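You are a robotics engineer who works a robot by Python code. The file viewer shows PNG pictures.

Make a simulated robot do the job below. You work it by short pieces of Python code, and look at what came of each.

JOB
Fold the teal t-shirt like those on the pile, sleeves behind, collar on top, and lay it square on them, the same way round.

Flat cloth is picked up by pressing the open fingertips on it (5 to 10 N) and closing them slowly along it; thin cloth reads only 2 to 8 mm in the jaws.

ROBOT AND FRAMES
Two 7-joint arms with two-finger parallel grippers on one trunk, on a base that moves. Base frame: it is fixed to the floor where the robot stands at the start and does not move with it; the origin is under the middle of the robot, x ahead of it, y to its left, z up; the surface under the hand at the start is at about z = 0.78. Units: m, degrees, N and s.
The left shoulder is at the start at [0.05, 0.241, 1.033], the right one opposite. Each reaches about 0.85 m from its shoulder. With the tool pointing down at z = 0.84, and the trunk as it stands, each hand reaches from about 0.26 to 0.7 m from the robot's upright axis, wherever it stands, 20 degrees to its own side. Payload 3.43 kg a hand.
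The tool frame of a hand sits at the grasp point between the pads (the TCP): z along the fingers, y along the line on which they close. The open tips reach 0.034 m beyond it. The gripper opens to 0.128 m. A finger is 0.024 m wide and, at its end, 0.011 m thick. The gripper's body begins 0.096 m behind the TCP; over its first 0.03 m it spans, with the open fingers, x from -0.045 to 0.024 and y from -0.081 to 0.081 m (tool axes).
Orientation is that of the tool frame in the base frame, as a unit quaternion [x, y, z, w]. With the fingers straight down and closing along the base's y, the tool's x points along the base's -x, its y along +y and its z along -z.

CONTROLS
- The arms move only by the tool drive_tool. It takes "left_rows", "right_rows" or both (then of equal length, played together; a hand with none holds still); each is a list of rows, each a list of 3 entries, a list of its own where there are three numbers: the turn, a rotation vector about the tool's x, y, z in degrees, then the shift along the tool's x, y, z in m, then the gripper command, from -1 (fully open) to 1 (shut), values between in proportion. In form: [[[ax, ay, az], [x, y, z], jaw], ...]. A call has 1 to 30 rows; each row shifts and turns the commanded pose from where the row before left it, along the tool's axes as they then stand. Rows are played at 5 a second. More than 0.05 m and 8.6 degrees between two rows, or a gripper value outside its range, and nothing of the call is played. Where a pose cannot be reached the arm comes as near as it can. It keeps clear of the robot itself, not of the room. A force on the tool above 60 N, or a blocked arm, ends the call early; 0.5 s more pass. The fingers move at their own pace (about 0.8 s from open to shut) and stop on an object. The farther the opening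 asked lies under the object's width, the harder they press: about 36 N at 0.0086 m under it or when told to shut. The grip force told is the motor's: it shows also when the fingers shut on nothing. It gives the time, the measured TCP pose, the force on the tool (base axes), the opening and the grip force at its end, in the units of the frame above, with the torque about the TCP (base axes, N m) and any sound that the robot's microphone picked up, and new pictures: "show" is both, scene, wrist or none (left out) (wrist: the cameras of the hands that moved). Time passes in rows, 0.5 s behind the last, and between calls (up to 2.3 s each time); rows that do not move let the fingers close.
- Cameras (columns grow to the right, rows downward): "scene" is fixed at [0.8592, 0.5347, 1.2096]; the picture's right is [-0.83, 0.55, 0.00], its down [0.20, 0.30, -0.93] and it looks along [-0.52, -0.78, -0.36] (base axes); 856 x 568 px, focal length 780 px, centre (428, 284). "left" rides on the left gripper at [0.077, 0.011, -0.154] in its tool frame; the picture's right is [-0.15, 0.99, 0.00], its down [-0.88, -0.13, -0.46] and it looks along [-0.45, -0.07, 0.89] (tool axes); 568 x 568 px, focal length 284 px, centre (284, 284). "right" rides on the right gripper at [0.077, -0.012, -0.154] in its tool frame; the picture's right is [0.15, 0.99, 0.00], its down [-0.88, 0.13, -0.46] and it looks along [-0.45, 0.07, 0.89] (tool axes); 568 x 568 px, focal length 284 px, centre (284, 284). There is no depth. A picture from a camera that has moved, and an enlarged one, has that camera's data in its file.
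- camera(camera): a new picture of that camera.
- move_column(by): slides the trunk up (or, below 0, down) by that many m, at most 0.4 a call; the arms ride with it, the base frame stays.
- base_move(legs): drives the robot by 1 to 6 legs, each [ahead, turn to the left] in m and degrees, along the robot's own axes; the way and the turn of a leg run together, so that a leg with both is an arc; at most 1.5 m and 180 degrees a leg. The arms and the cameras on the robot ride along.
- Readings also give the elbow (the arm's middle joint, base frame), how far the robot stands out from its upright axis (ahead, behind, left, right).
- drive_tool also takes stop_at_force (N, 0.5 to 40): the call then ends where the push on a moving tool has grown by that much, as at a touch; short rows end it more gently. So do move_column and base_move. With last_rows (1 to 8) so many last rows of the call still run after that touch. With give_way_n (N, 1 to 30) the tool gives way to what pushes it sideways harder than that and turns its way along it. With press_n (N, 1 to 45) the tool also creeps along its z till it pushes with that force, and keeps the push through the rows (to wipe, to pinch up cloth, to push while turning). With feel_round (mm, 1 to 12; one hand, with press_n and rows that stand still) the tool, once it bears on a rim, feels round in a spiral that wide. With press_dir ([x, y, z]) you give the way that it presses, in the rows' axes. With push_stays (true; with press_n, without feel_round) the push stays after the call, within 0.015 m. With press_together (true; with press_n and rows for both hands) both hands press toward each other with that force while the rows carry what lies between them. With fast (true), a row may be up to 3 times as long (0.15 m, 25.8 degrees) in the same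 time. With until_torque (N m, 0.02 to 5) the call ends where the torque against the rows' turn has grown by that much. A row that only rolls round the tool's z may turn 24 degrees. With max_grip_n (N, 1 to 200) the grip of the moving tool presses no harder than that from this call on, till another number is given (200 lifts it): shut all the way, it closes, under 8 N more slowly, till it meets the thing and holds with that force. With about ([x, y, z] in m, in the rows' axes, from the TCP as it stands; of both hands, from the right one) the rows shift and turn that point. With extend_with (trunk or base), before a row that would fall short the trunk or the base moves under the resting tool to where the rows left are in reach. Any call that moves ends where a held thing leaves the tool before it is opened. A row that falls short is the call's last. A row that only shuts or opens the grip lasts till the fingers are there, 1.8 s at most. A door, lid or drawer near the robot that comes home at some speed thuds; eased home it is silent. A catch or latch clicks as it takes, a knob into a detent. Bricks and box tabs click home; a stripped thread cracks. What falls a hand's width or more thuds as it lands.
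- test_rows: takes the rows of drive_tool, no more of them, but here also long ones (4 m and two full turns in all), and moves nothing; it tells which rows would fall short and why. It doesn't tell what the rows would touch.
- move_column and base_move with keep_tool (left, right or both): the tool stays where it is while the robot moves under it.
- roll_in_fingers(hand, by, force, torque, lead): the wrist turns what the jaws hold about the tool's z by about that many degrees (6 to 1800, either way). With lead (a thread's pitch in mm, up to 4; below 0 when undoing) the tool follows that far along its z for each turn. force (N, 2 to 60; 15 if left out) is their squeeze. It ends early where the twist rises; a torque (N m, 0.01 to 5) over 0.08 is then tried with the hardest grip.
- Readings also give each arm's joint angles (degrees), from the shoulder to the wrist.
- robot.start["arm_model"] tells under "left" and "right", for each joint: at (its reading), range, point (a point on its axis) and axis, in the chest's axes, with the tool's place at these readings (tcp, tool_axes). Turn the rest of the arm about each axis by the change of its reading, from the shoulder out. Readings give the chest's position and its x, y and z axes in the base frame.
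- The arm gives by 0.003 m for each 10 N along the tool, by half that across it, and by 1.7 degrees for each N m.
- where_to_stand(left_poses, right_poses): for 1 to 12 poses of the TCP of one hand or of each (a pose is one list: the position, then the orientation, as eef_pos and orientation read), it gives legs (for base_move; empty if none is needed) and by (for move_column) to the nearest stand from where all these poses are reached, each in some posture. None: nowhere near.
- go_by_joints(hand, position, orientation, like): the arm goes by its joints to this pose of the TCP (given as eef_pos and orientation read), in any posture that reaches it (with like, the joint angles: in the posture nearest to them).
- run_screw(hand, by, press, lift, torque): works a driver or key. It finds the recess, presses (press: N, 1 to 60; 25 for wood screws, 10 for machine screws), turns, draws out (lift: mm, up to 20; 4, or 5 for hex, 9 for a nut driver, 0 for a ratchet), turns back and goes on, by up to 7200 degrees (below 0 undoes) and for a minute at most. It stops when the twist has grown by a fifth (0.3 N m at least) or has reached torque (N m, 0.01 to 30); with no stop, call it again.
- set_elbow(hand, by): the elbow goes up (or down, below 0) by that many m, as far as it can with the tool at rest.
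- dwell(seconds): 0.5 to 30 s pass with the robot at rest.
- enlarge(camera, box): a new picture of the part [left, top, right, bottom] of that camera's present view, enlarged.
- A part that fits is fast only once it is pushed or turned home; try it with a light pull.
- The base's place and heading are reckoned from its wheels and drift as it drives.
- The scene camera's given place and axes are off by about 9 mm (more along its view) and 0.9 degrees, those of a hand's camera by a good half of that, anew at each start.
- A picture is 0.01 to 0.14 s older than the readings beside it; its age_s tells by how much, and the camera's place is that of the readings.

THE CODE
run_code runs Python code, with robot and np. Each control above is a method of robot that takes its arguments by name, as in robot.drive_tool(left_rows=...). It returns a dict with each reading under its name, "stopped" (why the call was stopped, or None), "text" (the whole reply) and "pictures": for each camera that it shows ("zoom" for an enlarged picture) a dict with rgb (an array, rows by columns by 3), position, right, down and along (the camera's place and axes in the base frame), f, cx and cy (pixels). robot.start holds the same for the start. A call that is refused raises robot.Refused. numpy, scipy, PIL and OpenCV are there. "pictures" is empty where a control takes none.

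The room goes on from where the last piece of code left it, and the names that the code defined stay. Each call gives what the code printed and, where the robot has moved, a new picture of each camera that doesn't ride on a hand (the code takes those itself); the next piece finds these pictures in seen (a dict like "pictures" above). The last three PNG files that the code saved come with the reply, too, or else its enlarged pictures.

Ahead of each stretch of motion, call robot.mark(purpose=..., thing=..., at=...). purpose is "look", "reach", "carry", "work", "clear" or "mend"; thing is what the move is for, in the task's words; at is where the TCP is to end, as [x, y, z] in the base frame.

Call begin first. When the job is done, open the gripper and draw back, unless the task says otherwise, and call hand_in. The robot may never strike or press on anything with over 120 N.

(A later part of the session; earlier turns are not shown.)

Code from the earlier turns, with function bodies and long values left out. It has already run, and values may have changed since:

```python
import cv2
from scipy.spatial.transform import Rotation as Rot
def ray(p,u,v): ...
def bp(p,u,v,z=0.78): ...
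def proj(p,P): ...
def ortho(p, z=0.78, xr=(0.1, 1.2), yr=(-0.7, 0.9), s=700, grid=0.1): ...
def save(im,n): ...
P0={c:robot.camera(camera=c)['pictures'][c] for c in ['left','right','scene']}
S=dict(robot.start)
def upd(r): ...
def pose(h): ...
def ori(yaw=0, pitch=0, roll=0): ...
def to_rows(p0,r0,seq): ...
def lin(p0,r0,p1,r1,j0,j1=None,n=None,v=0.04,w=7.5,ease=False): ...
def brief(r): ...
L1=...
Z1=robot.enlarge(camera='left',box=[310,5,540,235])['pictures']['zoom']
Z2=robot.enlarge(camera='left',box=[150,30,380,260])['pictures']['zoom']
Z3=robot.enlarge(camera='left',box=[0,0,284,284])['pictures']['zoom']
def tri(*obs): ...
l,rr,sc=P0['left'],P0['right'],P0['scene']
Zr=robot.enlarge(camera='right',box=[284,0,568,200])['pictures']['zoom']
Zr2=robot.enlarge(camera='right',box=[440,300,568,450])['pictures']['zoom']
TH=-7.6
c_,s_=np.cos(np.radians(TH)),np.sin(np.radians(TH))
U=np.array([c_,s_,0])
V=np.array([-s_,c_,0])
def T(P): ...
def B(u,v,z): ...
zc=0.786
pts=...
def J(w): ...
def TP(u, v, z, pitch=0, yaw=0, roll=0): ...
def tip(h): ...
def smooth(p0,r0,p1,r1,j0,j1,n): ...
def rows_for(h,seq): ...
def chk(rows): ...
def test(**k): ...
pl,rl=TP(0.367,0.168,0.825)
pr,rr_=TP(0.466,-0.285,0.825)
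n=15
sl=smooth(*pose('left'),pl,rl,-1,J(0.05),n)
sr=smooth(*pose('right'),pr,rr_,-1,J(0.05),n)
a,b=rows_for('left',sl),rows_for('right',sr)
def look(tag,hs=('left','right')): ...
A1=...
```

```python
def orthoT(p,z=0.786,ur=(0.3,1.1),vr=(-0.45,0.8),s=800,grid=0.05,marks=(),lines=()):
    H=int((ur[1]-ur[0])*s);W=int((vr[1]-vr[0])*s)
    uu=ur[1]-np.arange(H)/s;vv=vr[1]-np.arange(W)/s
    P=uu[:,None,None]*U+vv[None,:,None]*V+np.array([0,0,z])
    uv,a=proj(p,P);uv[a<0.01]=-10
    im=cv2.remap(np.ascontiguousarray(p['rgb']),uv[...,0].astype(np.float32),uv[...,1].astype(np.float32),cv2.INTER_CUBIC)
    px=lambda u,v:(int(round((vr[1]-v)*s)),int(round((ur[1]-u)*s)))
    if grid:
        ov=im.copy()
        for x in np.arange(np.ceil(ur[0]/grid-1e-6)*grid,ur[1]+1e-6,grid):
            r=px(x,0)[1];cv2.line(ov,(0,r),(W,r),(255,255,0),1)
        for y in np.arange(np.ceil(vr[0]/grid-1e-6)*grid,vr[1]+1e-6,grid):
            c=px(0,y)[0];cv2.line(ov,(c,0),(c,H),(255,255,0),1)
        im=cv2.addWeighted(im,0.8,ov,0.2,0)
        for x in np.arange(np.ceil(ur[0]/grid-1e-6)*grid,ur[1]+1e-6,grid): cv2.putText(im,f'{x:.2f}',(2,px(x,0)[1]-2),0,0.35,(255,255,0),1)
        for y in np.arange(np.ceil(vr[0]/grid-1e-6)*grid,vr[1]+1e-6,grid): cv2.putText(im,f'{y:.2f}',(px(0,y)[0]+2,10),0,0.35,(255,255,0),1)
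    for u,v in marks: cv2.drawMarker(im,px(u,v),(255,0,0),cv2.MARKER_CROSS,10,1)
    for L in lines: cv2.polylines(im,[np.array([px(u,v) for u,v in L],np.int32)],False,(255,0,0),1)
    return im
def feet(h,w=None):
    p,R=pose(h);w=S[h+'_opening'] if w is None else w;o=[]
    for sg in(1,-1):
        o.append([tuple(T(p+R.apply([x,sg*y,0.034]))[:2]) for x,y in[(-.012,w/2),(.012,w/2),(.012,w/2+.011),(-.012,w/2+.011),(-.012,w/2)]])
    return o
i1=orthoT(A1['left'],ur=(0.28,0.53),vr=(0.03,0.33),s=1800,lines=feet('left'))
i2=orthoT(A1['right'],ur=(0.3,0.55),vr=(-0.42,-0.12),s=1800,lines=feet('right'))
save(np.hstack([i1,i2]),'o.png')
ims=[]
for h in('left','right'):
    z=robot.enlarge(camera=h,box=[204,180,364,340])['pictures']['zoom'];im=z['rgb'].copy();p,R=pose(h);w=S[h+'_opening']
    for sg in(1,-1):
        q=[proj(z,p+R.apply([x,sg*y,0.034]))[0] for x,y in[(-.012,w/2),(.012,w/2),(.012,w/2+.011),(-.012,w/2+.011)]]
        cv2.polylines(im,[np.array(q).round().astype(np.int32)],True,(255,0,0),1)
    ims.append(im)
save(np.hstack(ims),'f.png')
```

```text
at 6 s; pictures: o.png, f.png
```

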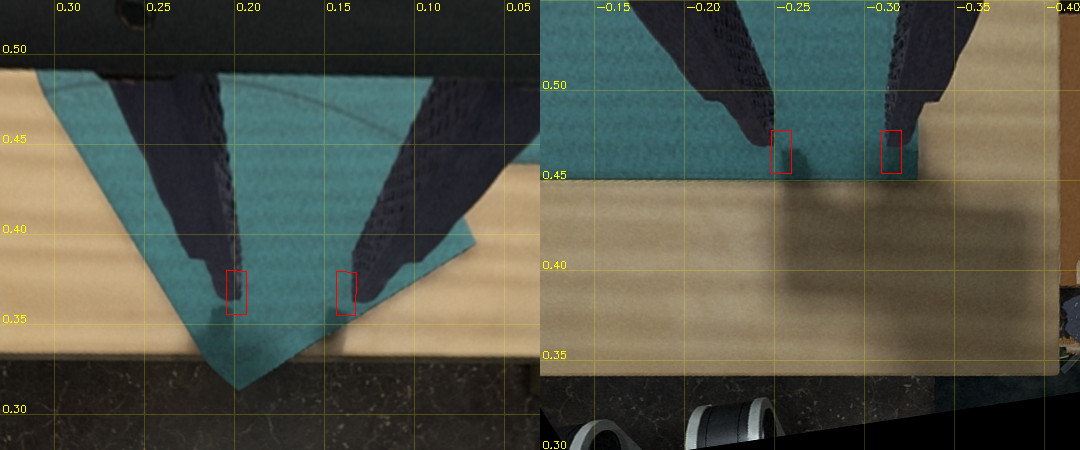

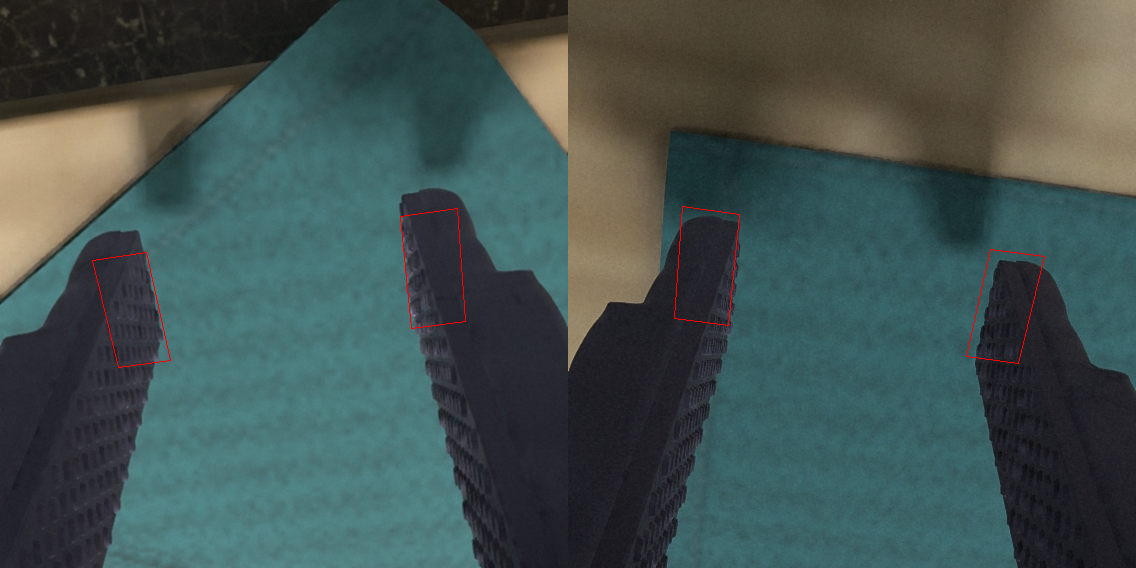

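```python
CORR={'left':(0.0008,0.0044),'right':(-0.0008,-0.0018)}
def fix(p,h):
    q=dict(p);q['position']=np.array(p['position'])+CORR[h][0]*np.array(p['right'])+CORR[h][1]*np.array(p['down']);return q
def look(tag,hs=('left','right')):
    o={}
    for h in hs: o[h]=fix(robot.camera(camera=h)['pictures'][h],h)
    save(np.hstack([o[h]['rgb'][::-1,::-1] for h in hs]),f'{tag}.png')
    return o
pl,rl=TP(0.369,0.170,0.793);pr,rr_=TP(0.464,-0.285,0.793)
a=rows_for('left',smooth(*pose('left'),pl,rl,J(0.05),J(0.05),3));b=rows_for('right',smooth(*pose('right'),pr,rr_,J(0.05),J(0.05),3))
robot.mark(purpose='reach',thing='near sleeve and near hem corner of the teal t-shirt',at=TP(0.369,0.170,0.783)[0].tolist())
r=upd(robot.drive_tool(left_rows=a,right_rows=b));brief(r)
Z3_=[0,0,0]
nc=10
js=[J(0.05)]*6+list(np.linspace(J(0.05),1,nc+1)[1:])+[1,1]
a=[[Z3_,Z3_,float(j)] for j in js]
b=[[Z3_,[0,0.002 if 7<=i<17 else 0,0],float(j)] for i,j in enumerate(js)]
r=upd(robot.drive_tool(left_rows=a,right_rows=b,press_n=7));brief(r);print(r['text'][:600]);print(tip('left'),tip('right'))
A2=look('a2')
```

```text
stopped None t 7.1
left [0.3887, 0.12, 0.8271] [0.062, 0.998, 0.0, 0.0] F [-0.1, 0.1, 1.8] open 0.05 gf 0.1 q [116.5, 32.8, -114.3, 115.1, 106.8, -73.0, 67.9] elb [0.296, 0.3939, 1.146]
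right [0.4222, -0.3438, 0.8268] [0.066, 0.998, 0.0, -0.001] F [0.8, -2.8, 2.0] open 0.0498 gf 0.0 q [115.2, 66.8, -115.0, 108.8, -81.3, 85.5, -132.9] elb [0.179, -0.519, 1.084]
stopped None t 11.3
left [0.3888, 0.1195, 0.8158] [0.064, 0.998, -0.001, 0.002] F [-0.8, 1.0, 9.1] open 0.0036 gf 35.4 q [115.1, 32.6, -114.8, 115.4, 105.0, -71.9, 68.5] elb [0.299, 0.393, 1.139]
right [0.4251, -0.3249, 0.8164] [0.068, 0.998, -0.001, 0.003] F [0.2, -3.0, 5.3] open 0.0061 gf 4.3 q [113.1, 64.3, -114.6, 109.6, -82.1, 83.3, -129.4] elb [0.192, -0.513, 1.084]
clock: 11.3
left_eef_pos: [0.3888, 0.1195, 0.8158]
left_orientation: [0.064, 0.998, -0.001, 0.002]
left_ft_force: [-0.8, 1.0, 9.1]
left_ft_torque: [-0.23, -0.05, 0.02]
left_opening: 0.0036
left_gripper_force: 35.4
left_joint angles: [115.1, 32.6, -114.8, 115.4, 105.0, -71.9, 68.5]
left_elbow: [0.299, 0.393, 1.139]
right_eef_pos: [0.4251, -0.3249, 0.8164]
right_orientation: [0.068, 0.998, -0.001, 0.003]
right_ft_force: [0.2, -3.0, 5.3]
right_ft_torque: [0.11, 0.0, -0.07]
right_opening: 0.0061
right_gripper_force: 4.3
right_joint angles: [113.1, 64.3, -114.6, 109.6, -82.1, 83.3, -129.4]
right_el
[0.3697203  0.16981303 0.78180034] [ 0.46454372 -0.26587841  0.78240068]
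at 11 s; pictures: scene, a2.png
```

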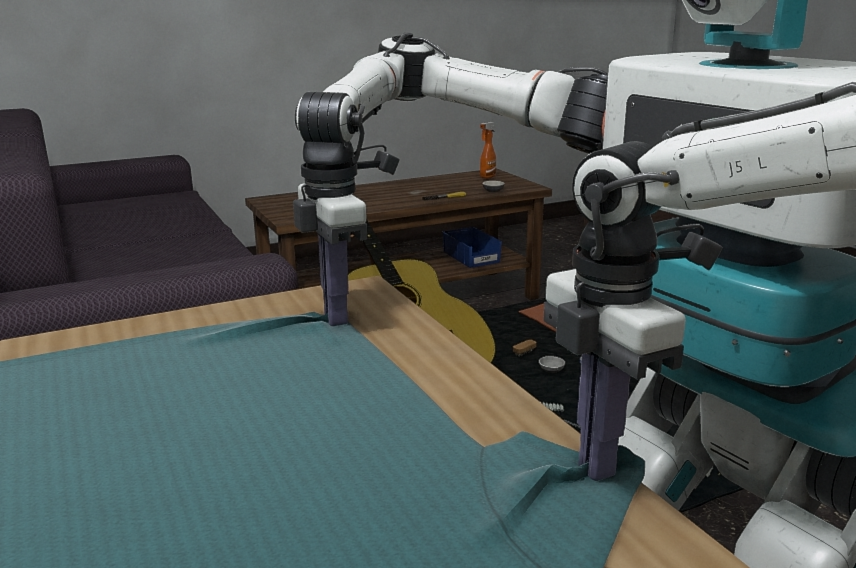

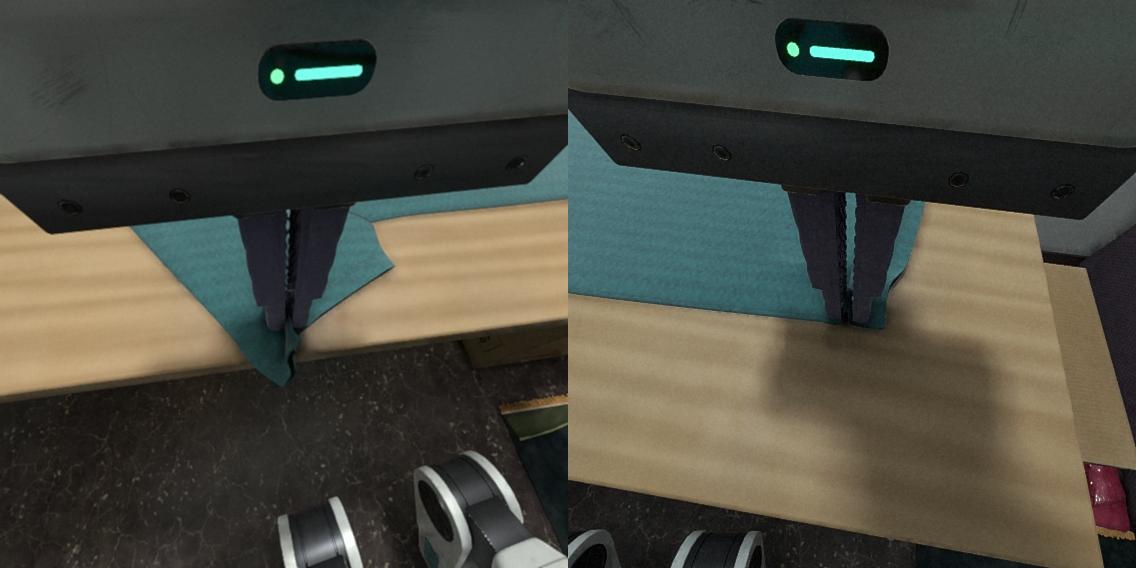

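```python
def spline(keys,n,ease=True):
    # keys: rows of (u,v,z,pitch,yaw,roll,jaw), evenly spaced in time; smooth curve through them
    from scipy.interpolate import PchipInterpolator
    K=np.array(keys,float);f=PchipInterpolator(np.linspace(0,1,len(K)),K)
    out=[]
    for i in range(1,n+1):
        t=i/n
        if ease:t=0.5*t+0.5*(3*t*t-2*t**3)
        k=f(t);out.append((*TP(*k[:6]),float(np.clip(k[6],-1,1))))
    return out
tl,tr=tip('left'),tip('right')
kl=[(tl[0],tl[1],tl[2],0,0,0,1),(tl[0]-0.02,0.17,0.805,-2,0,0,1),(tl[0]-0.09,0.17,0.815,-9,0,0,1),(tl[0]-0.17,0.17,0.82,-17,0,0,1)]
kr=[(tr[0],tr[1],tr[2],0,0,0,1),(tr[0]-0.02,-0.266,0.803,-1,0,0,1),(tr[0]-0.09,-0.266,0.81,-5,0,0,1),(tr[0]-0.17,-0.266,0.812,-10,0,0,1)]
a=rows_for('left',spline(kl,14));b=rows_for('right',spline(kr,14));print(chk(a),chk(b))
if test(left_rows=a,right_rows=b):
    robot.mark(purpose='work',thing='teal t-shirt: draw it nearer by its near edge',at=TP(*kl[-1][:6])[0].tolist())
    r=upd(robot.drive_tool(left_rows=a,right_rows=b));brief(r);print(tip('left'),tip('right'))
    A3=look('a3')
```

```text
(14, np.float64(2.2), np.float64(0.021)) (14, np.float64(1.3), np.float64(0.021))
every row is in reach
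stopped None t 14.7
left [0.2303, 0.141, 0.8506] [0.065, 0.987, 0.011, -0.15] F [1.9, -0.8, 0.2] open 0.0036 gf 36.1 q [119.0, 39.0, -109.5, 133.8, 123.7, -78.0, 77.1] elb [0.274, 0.422, 1.15]
right [0.2626, -0.3032, 0.8433] [0.065, 0.994, 0.005, -0.088] F [2.3, -2.1, 0.5] open 0.0038 gf 35.9 q [118.2, 80.1, -109.8, 136.0, -72.0, 96.8, -116.5] elb [0.116, -0.543, 1.061]
[0.19952295 0.17028389 0.81813667] [ 0.29442344 -0.26586924  0.80982828]
at 15 s; pictures: scene, a3.png
```

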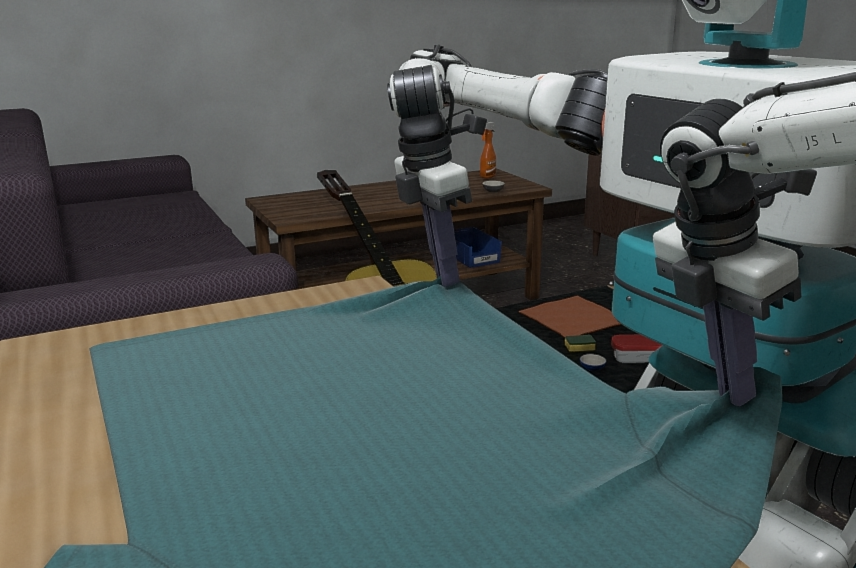

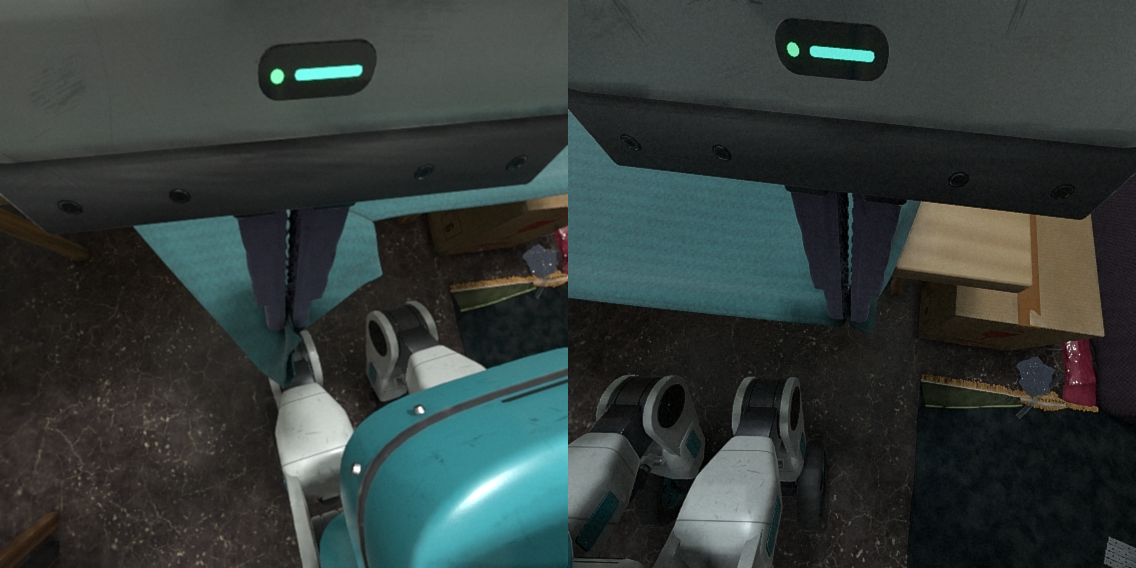

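```python
from scipy.optimize import least_squares
sc0=P0['scene']
corr=[(B(0.448,-0.329,0.783),(329,303)),(B(0.340,-0.407,0.78),(378,277)),(B(0.399,0.066,0.783),(507,425)),(B(0.444,0.083,0.783),(474,447)),(B(0.318,0.198,0.781),(661,477))]
# fingertips (centre of the outer face's lower edge) at the hover and at the start
def ft(p,q,w,sg): return np.array(p)+Rot.from_quat(q).apply([0,sg*(w/2+0.0055),0.034])
corr+=[(ft([0.3865,0.1184,0.858],[0.071,0.998,0,0],0.05,1),(624,448)),(ft([0.3865,0.1184,0.858],[0.071,0.998,0,0],0.05,-1),(580,416)),
(ft([0.4243,-0.3436,0.8588],[0.065,0.998,0,0],0.05,1),(337,295)),(ft([0.4243,-0.3436,0.8588],[0.065,0.998,0,0],0.05,-1),(319,283)),
(ft([0.3451,0.1416,1.094],[0,1,0,0],0.128,1),(758,190)),(ft([0.3451,0.1416,1.094],[0,1,0,0],0.128,-1),(616,158)),
(ft([0.3267,-0.1784,1.1098],[0,1,0,0],0.128,1),(501,112)),(ft([0.3267,-0.1784,1.1098],[0,1,0,0],0.128,-1),(428,99))]
def adj(p,x):
    q=dict(p);R=Rot.from_rotvec(x[3:]);q['position']=np.array(p['position'])+x[:3]
    for k in('right','down','along'):q[k]=R.apply(np.array(p[k]))
    return q
def res(x):
    q=adj(sc0,x);return np.concatenate([(proj(q,P)[0]-uv)/1.5 for P,uv in corr]+[x[:3]/0.012,x[3:]/0.016])
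XS=least_squares(res,np.zeros(6)).x;print(XS.round(4),(res(XS)[:-6]*1.5).round(1))
def scene(): return adj(robot.camera(camera='scene')['pictures']['scene'],XS)
s=scene()
for k,uv in{'far hem':(90,347),'far armpit':(130,544),'far sl low':(62,546)}.items():print(k,T(bp(s,*uv,0.783)).round(3))
save(orthoT(s,z=0.783,ur=(0.25,1.0),vr=(-0.45,0.35),s=1100),'o.png')
```

```text
[-0.0038  0.0033 -0.0143 -0.0057  0.0036 -0.0052] [ 0.6  0.7  0.7  0.   0.9  1.8  3.5 -1.1 -0.9 -1.2 -2.2  1.1 -0.5  0.7
 -2.3  0.6  0.2 -2.   0.4 -0.4  0.  -0.1  0.2  0.5 -0.5 -0.5]
far hem [ 0.762 -0.325  0.783]
far armpit [0.763 0.085 0.783]
far sl low [0.812 0.063 0.783]
at 15 s; pictures: o.png
```

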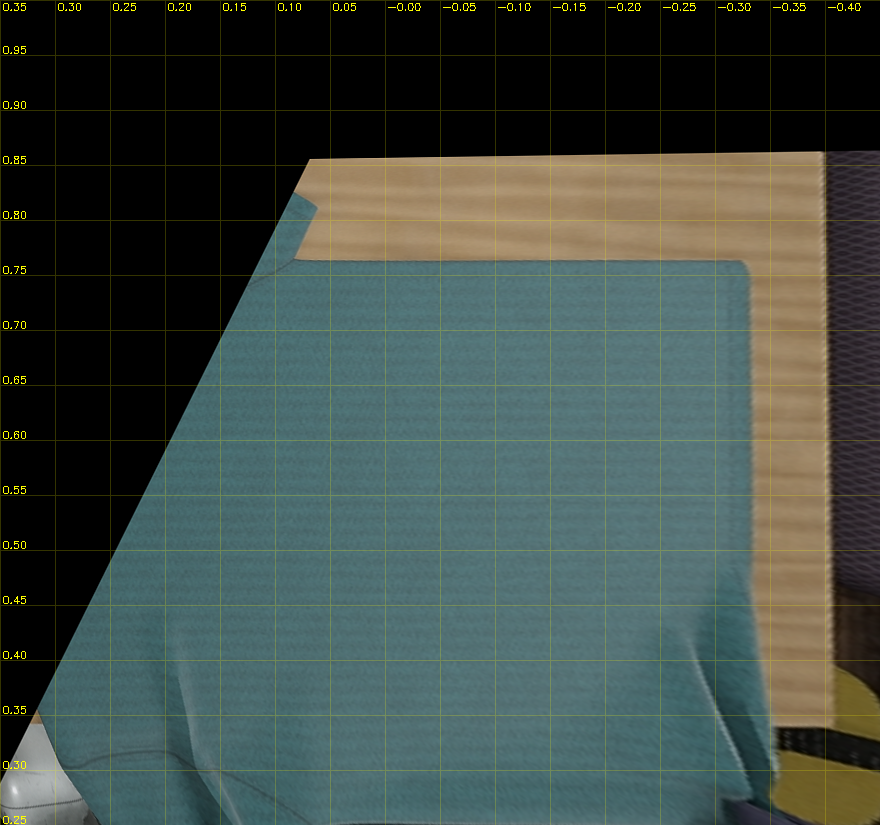

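```python
tl,tr=tip('left'),tip('right');uf=0.381
def arc(uf,rad,ang,z0=0.785): return uf-rad*np.cos(np.radians(ang)),z0+rad*np.sin(np.radians(ang))
kl=[(tl[0],0.17,tl[2],-17,0,0,1)];kr=[(tr[0],-0.266,tr[2],-10,0,0,1)]
for ang,rl_,rr2,pl_,pr_ in[(42,0.176,0.082,-15,-14),(75,0.165,0.075,-13,-22),(108,0.155,0.068,-13,-32),(140,0.150,0.062,-14,-41)]:
    u,z=arc(uf,rl_,ang);kl.append((u,0.17,z,pl_,0,0,1))
    u,z=arc(uf,rr2,ang);kr.append((u,-0.266,z,pr_,0,0,1))
kl.append((0.530,0.17,0.812,-15,0,0,1));kr.append((0.436,-0.266,0.806,-47,0,0,1))
a=rows_for('left',spline(kl,22));b=rows_for('right',spline(kr,22));print(chk(a),chk(b))
if test(left_rows=a,right_rows=b):
    robot.mark(purpose='work',thing='teal t-shirt: fold the near side and sleeve over the back',at=TP(*kl[-1][:6])[0].tolist())
    r=upd(robot.drive_tool(left_rows=a,right_rows=b));brief(r);print(tip('left'),tip('right'))
    A4=look('a4');s=scene()
    save(orthoT(s,z=0.79,ur=(0.25,0.9),vr=(-0.45,0.35),s=1100),'o.png')
```

```text
(22, np.float64(0.7), np.float64(0.028)) (22, np.float64(2.9), np.float64(0.014))
every row is in reach
stopped None t 20.1
left [0.5562, 0.0976, 0.8453] [0.066, 0.989, 0.009, -0.129] F [-0.6, -0.9, 0.6] open 0.0036 gf 36.0 q [101.0, 3.1, -110.8, 39.4, 119.1, -99.6, 26.2] elb [0.356, 0.239, 1.086]
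right [0.4218, -0.3244, 0.8297] [0.061, 0.915, 0.029, -0.398] F [-0.1, -2.8, 0.3] open 0.0038 gf 35.6 q [101.9, 34.9, -126.1, 57.1, -46.5, 115.3, -156.1] elb [0.31, -0.405, 1.076]
[0.52968299 0.17033543 0.81243801] [ 0.43611967 -0.26559891  0.80652659]
at 20 s; pictures: scene, a4.png, o.png
```

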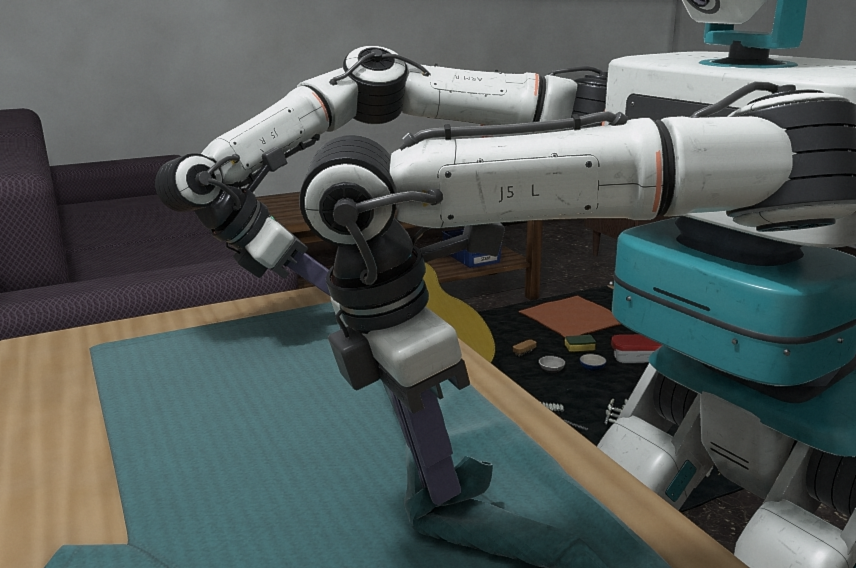

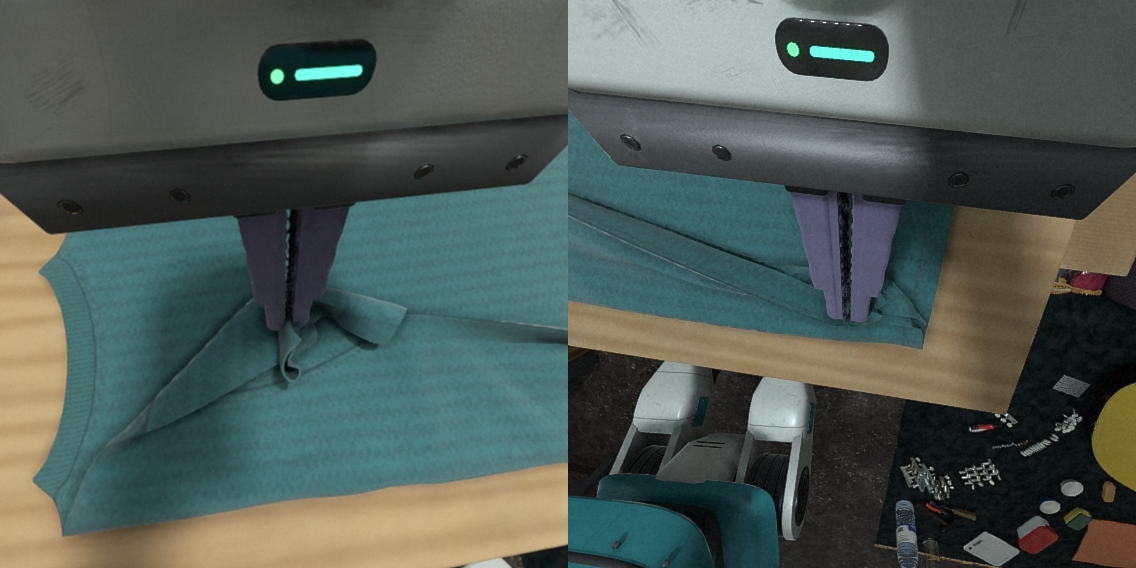

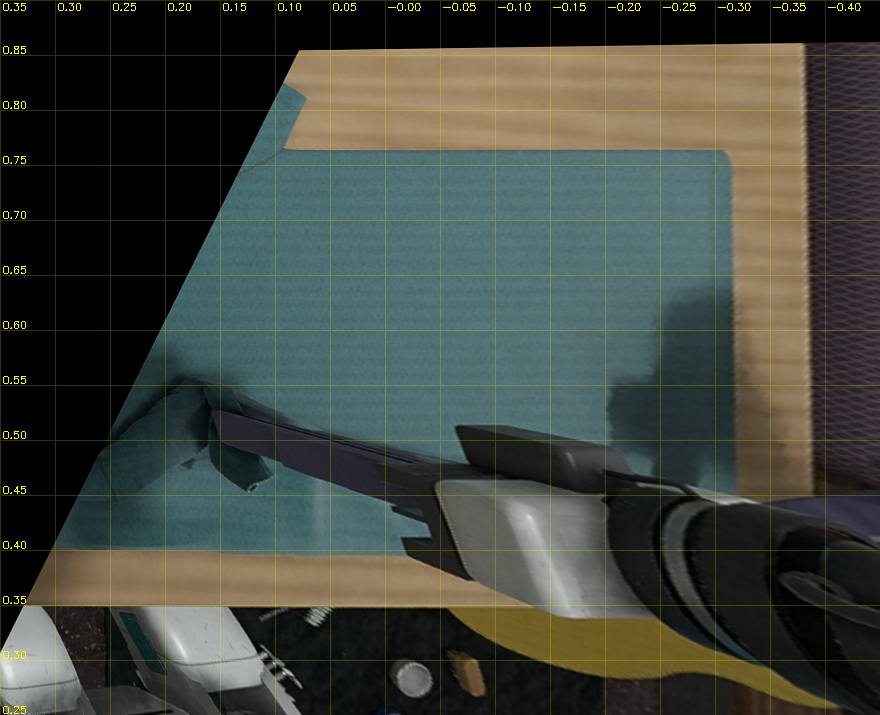

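```python
i1=orthoT(A4['left'],z=0.785,ur=(0.3,0.65),vr=(-0.1,0.42),s=1900,lines=[[(0.386,-0.4),(0.386,0.4)]])
i2=orthoT(A4['right'],z=0.785,ur=(0.3,0.65),vr=(-0.42,0.1),s=1900,lines=[[(0.386,-0.4),(0.386,0.4)]])
save(i1,'o1.png');save(i2,'o2.png')
z1=robot.enlarge(camera='left',box=[150,140,450,330])['pictures']['zoom'];z2=robot.enlarge(camera='right',box=[190,190,370,340])['pictures']['zoom']
save(np.hstack([z1['rgb'][::-1,::-1],z2['rgb'][::-1,::-1]]),'z.png')
```

```text
at 20 s; pictures: o1.png, o2.png, z.png
```

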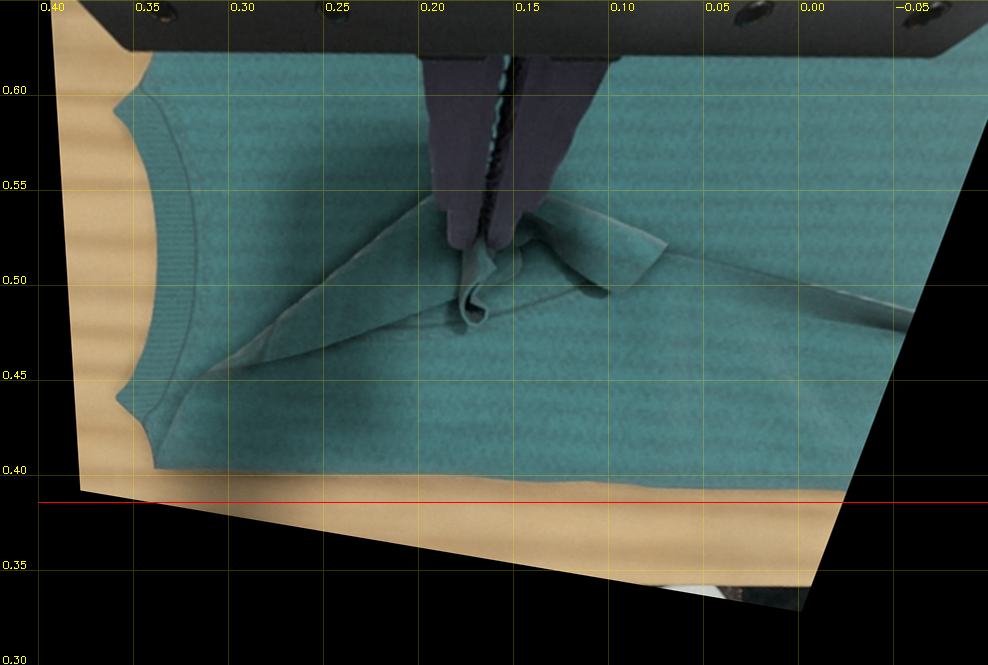

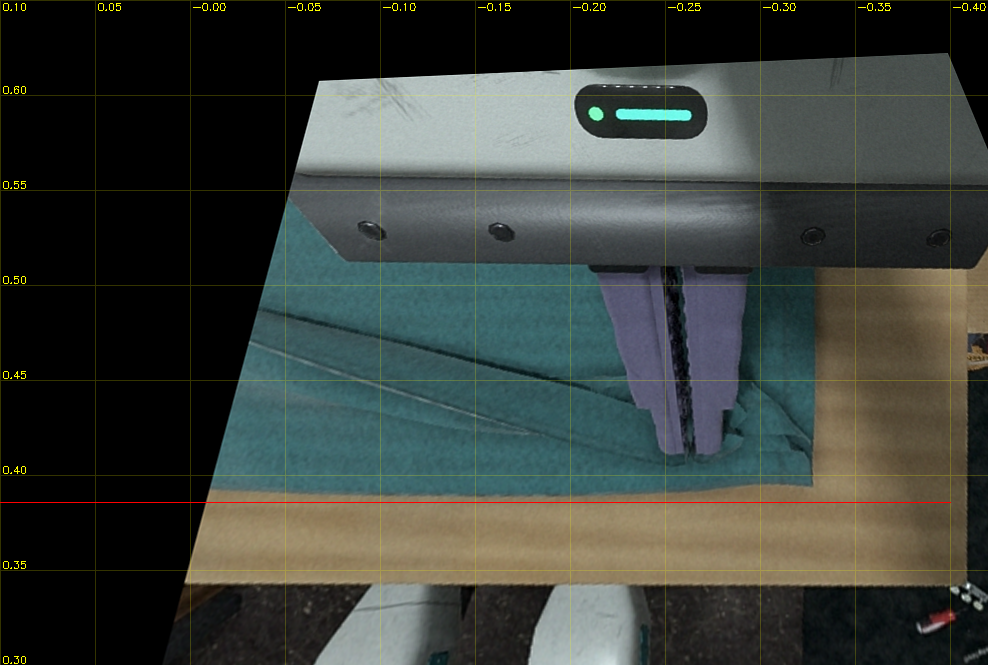

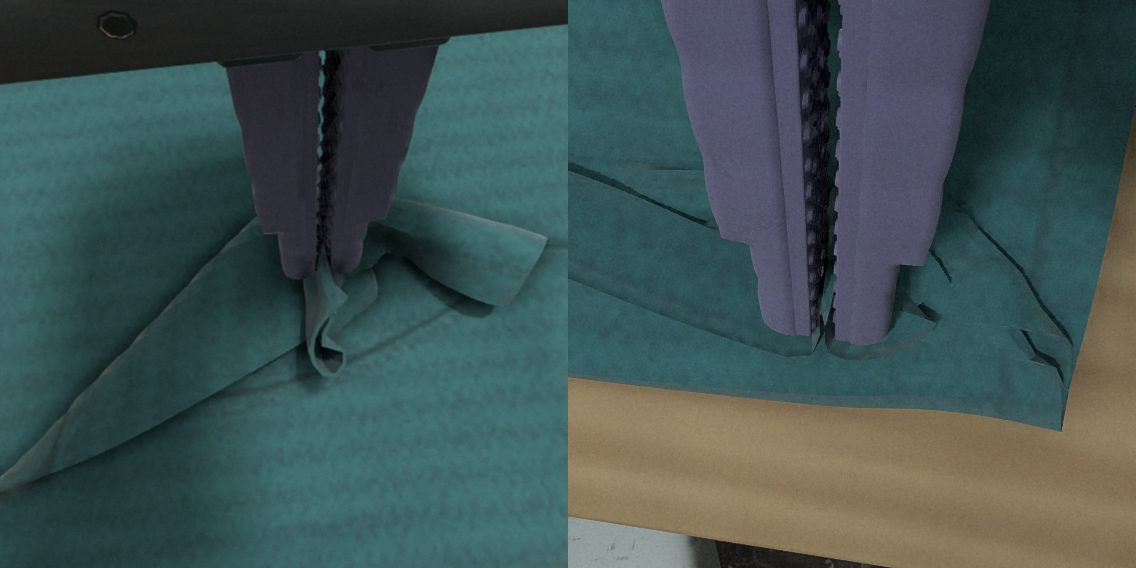

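```python
tl,tr=tip('left'),tip('right')
kl=[(tl[0],0.17,tl[2],-15,0,0,1),(0.485,0.172,0.88,-16,0,0,1),(0.39,0.174,0.922,-18,0,0,1),(0.44,0.174,0.895,-20,0,0,1),(0.483,0.174,0.845,-22,0,0,1),(0.497,0.174,0.800,-24,0,0,1)]
kr=[(tr[0],-0.266,tr[2],-47,0,0,1),(0.425,-0.266,0.818,-46,0,0,1),(0.405,-0.266,0.826,-45,0,0,1),(0.415,-0.266,0.82,-46,0,0,1),(0.426,-0.266,0.81,-47,0,0,1),(0.430,-0.266,0.799,-47,0,0,1)]
a=rows_for('left',spline(kl,18));b=rows_for('right',spline(kr,18));print(chk(a),chk(b))
if test(left_rows=a,right_rows=b):
    robot.mark(purpose='mend',thing='teal t-shirt: set the near fold farther out',at=TP(*kl[-1][:6])[0].tolist())
    r=upd(robot.drive_tool(left_rows=a,right_rows=b));brief(r);print(tip('left'),tip('right'))
    A5=look('a5')
    i1=orthoT(A5['left'],z=0.785,ur=(0.3,0.65),vr=(-0.1,0.42),s=1900,lines=[[(0.386,-0.4),(0.386,0.4)]])
    i2=orthoT(A5['right'],z=0.785,ur=(0.3,0.65),vr=(-0.42,0.1),s=1900,lines=[[(0.386,-0.4),(0.386,0.4)]])
    save(i1,'o1.png');save(i2,'o2.png')
```

```text
(18, np.float64(0.7), np.float64(0.042)) (18, np.float64(0.5), np.float64(0.009))
every row is in reach
stopped None t 24.2
left [0.5289, 0.105, 0.8318] [0.064, 0.977, 0.015, -0.205] F [-2.0, -1.4, 3.5] open 0.0036 gf 36.1 q [97.9, 2.0, -110.8, 36.1, 121.1, -106.3, 25.2] elb [0.358, 0.233, 1.069]
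right [0.4156, -0.3239, 0.8227] [0.059, 0.915, 0.028, -0.397] F [0.0, -2.4, 4.2] open 0.0038 gf 36.1 q [101.5, 36.2, -125.3, 59.6, -47.3, 114.2, -155.1] elb [0.307, -0.411, 1.073]
[0.49669411 0.17410746 0.80067049] [ 0.42995058 -0.26603533  0.79948044]
at 24 s; pictures: scene, a5.png, o1.png, o2.png
```

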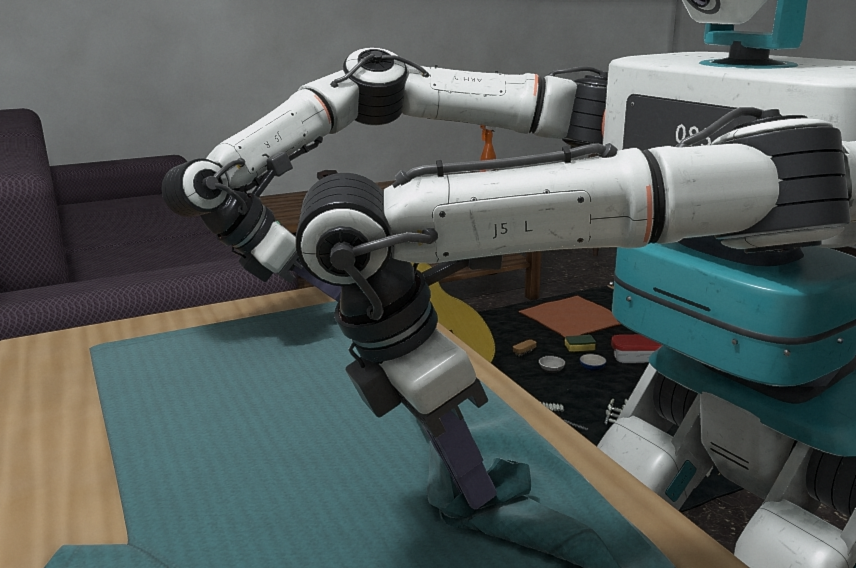

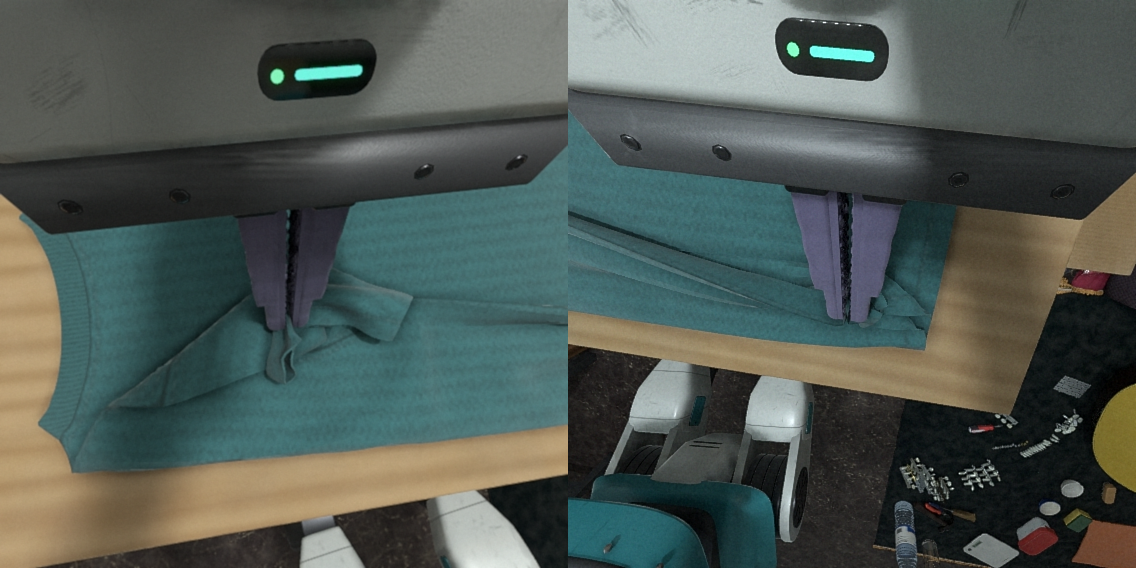

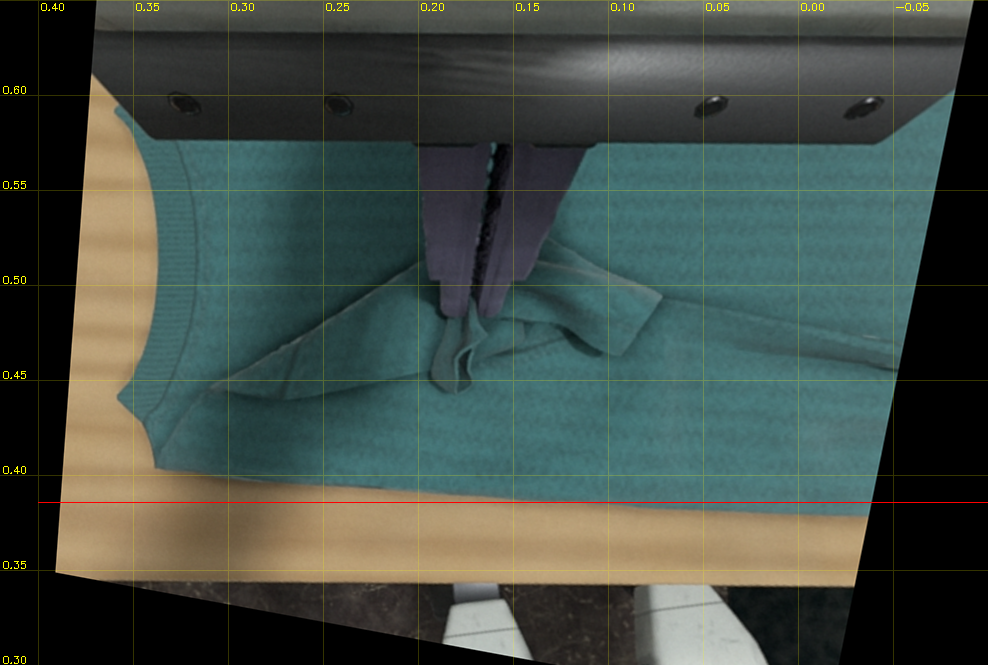

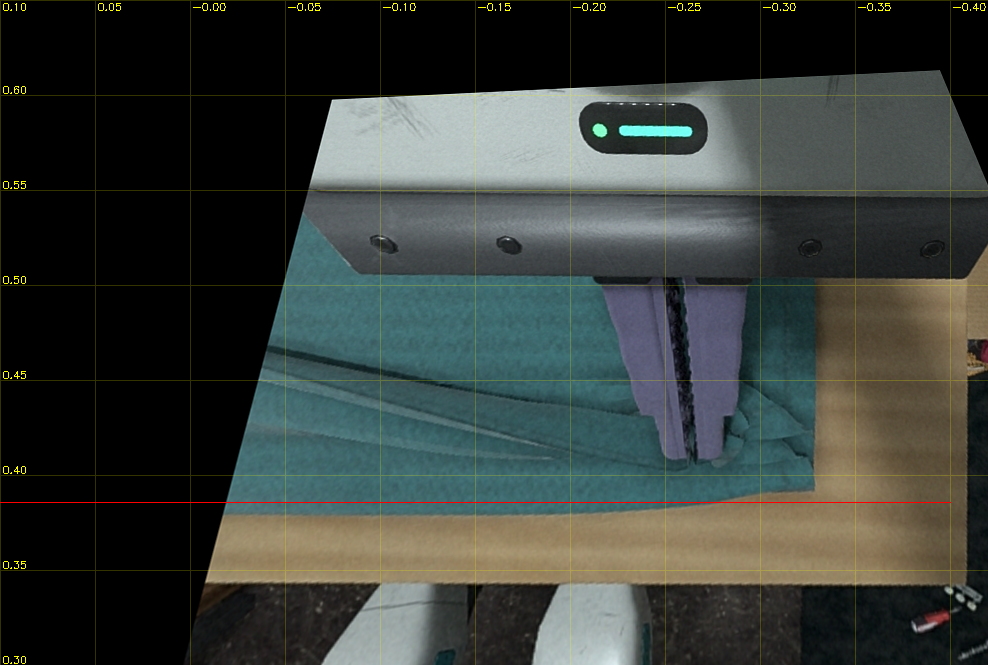

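```python
tl,tr=tip('left'),tip('right');j=J(0.05)
def hold(h,js): p,R=pose(h);return [(p,R,x) for x in js]
kl=[(tl[0],0.174,tl[2],-24,0,0,j),(0.515,0.174,0.835,-19,0,0,j),(0.56,0.17,0.89,-5,0,0,j),(0.62,0.165,0.92,14,0,0,j)]
kr=[(tr[0],-0.266,tr[2],-47,0,0,j),(0.455,-0.268,0.83,-39,0,0,j),(0.51,-0.275,0.885,-20,0,0,j),(0.58,-0.28,0.92,0,0,0,j)]
a=rows_for('left',hold('left',[0.75,0.45,j,j])+spline(kl,11));b=rows_for('right',hold('right',[0.75,0.45,j,j])+spline(kr,11));print(chk(a),chk(b))
if test(left_rows=a,right_rows=b):
    robot.mark(purpose='clear',thing='near side of the teal t-shirt',at=TP(*kl[-1][:6])[0].tolist())
    r=upd(robot.drive_tool(left_rows=a,right_rows=b));brief(r);print(tip('left'),tip('right'))
    A6=look('a6')
    i1=orthoT(A6['left'],z=0.785,ur=(0.3,0.95),vr=(-0.1,0.45),s=1100,lines=[[(0.386,-0.4),(0.386,0.4)]])
    i2=orthoT(A6['right'],z=0.785,ur=(0.3,0.95),vr=(-0.42,0.1),s=1100,lines=[[(0.386,-0.4),(0.386,0.4)]])
    save(np.hstack([i1,i2]),'o1.png')
    z=robot.enlarge(camera='scene',box=[280,268,730,568])['pictures']['zoom'];save(z['rgb'],'z.png')
```

```text
(15, np.float64(5.5), np.float64(0.025)) (15, np.float64(7.0), np.float64(0.028))
every row is in reach
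stopped None t 33.7
left [0.6293, 0.0832, 0.9517] [0.065, 0.991, -0.009, 0.119] F [-1.4, 1.0, 0.5] open 0.0496 gf 0.1 q [114.2, 9.1, -108.6, 52.5, 110.2, -82.0, 33.2] elb [0.335, 0.271, 1.153]
right [0.5387, -0.3535, 0.9529] [0.068, 0.998, -0.004, 0.0] F [-1.6, -0.3, 1.1] open 0.0498 gf 0.1 q [125.6, 42.3, -122.4, 69.0, -64.2, 93.5, -152.2] elb [0.252, -0.437, 1.163]
[0.62082287 0.16563092 0.91866793] [ 0.580738   -0.27941952  0.91890109]
at 34 s; pictures: scene, a6.png, o1.png, z.png
```

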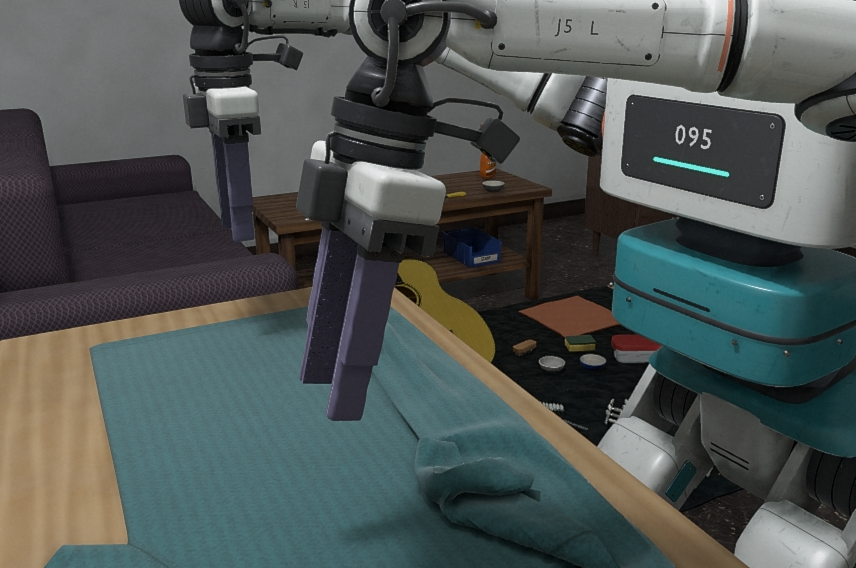

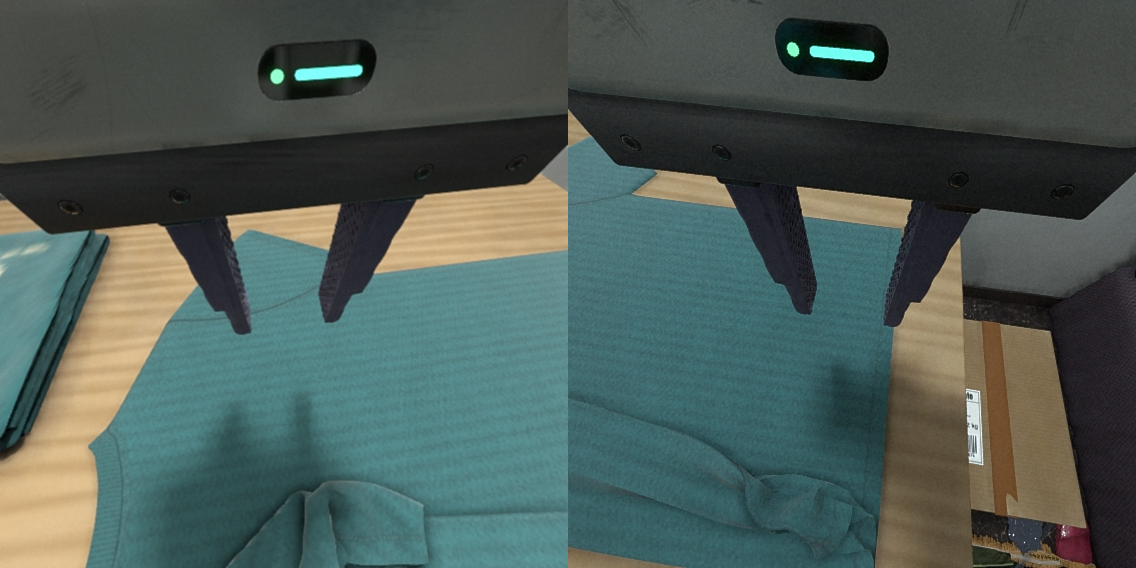

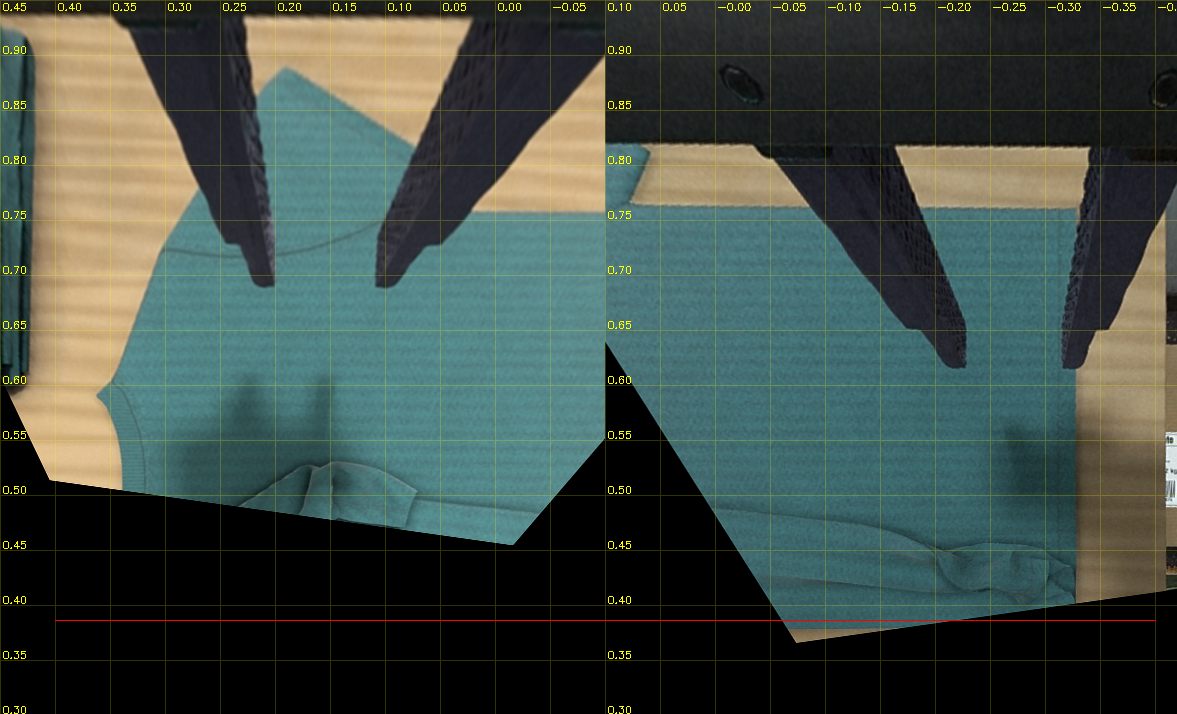

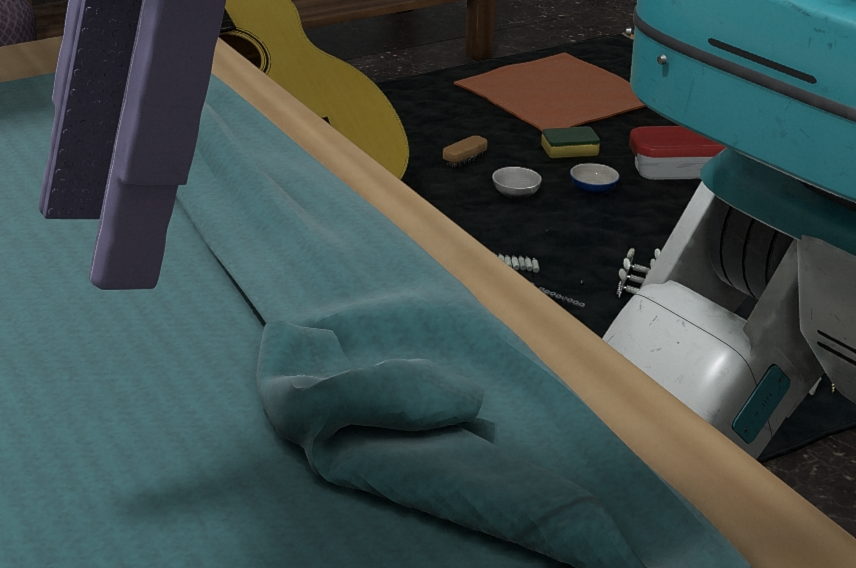

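```python
zs1=adj(robot.enlarge(camera='scene',box=[400,420,620,566])['pictures']['zoom'],XS);save(zs1['rgb'],'z1.png')
z1=fix(robot.enlarge(camera='left',box=[120,0,360,140])['pictures']['zoom'],'left')
z2=fix(robot.enlarge(camera='right',box=[240,0,420,130])['pictures']['zoom'],'right')
def br(im,g=0.7): return (255*(im/255.)**g).astype(np.uint8)
def enh(im):
    l=cv2.cvtColor(np.ascontiguousarray(im),cv2.COLOR_RGB2LAB);l[...,0]=cv2.createCLAHE(2.5,(2,2)).apply(l[...,0]);return cv2.cvtColor(l,cv2.COLOR_LAB2RGB)
save(enh(np.hstack([z1['rgb'][::-1,::-1],z2['rgb'][::-1,::-1]])),'z2.png')
```

```text
at 34 s; pictures: z1.png, z2.png
```

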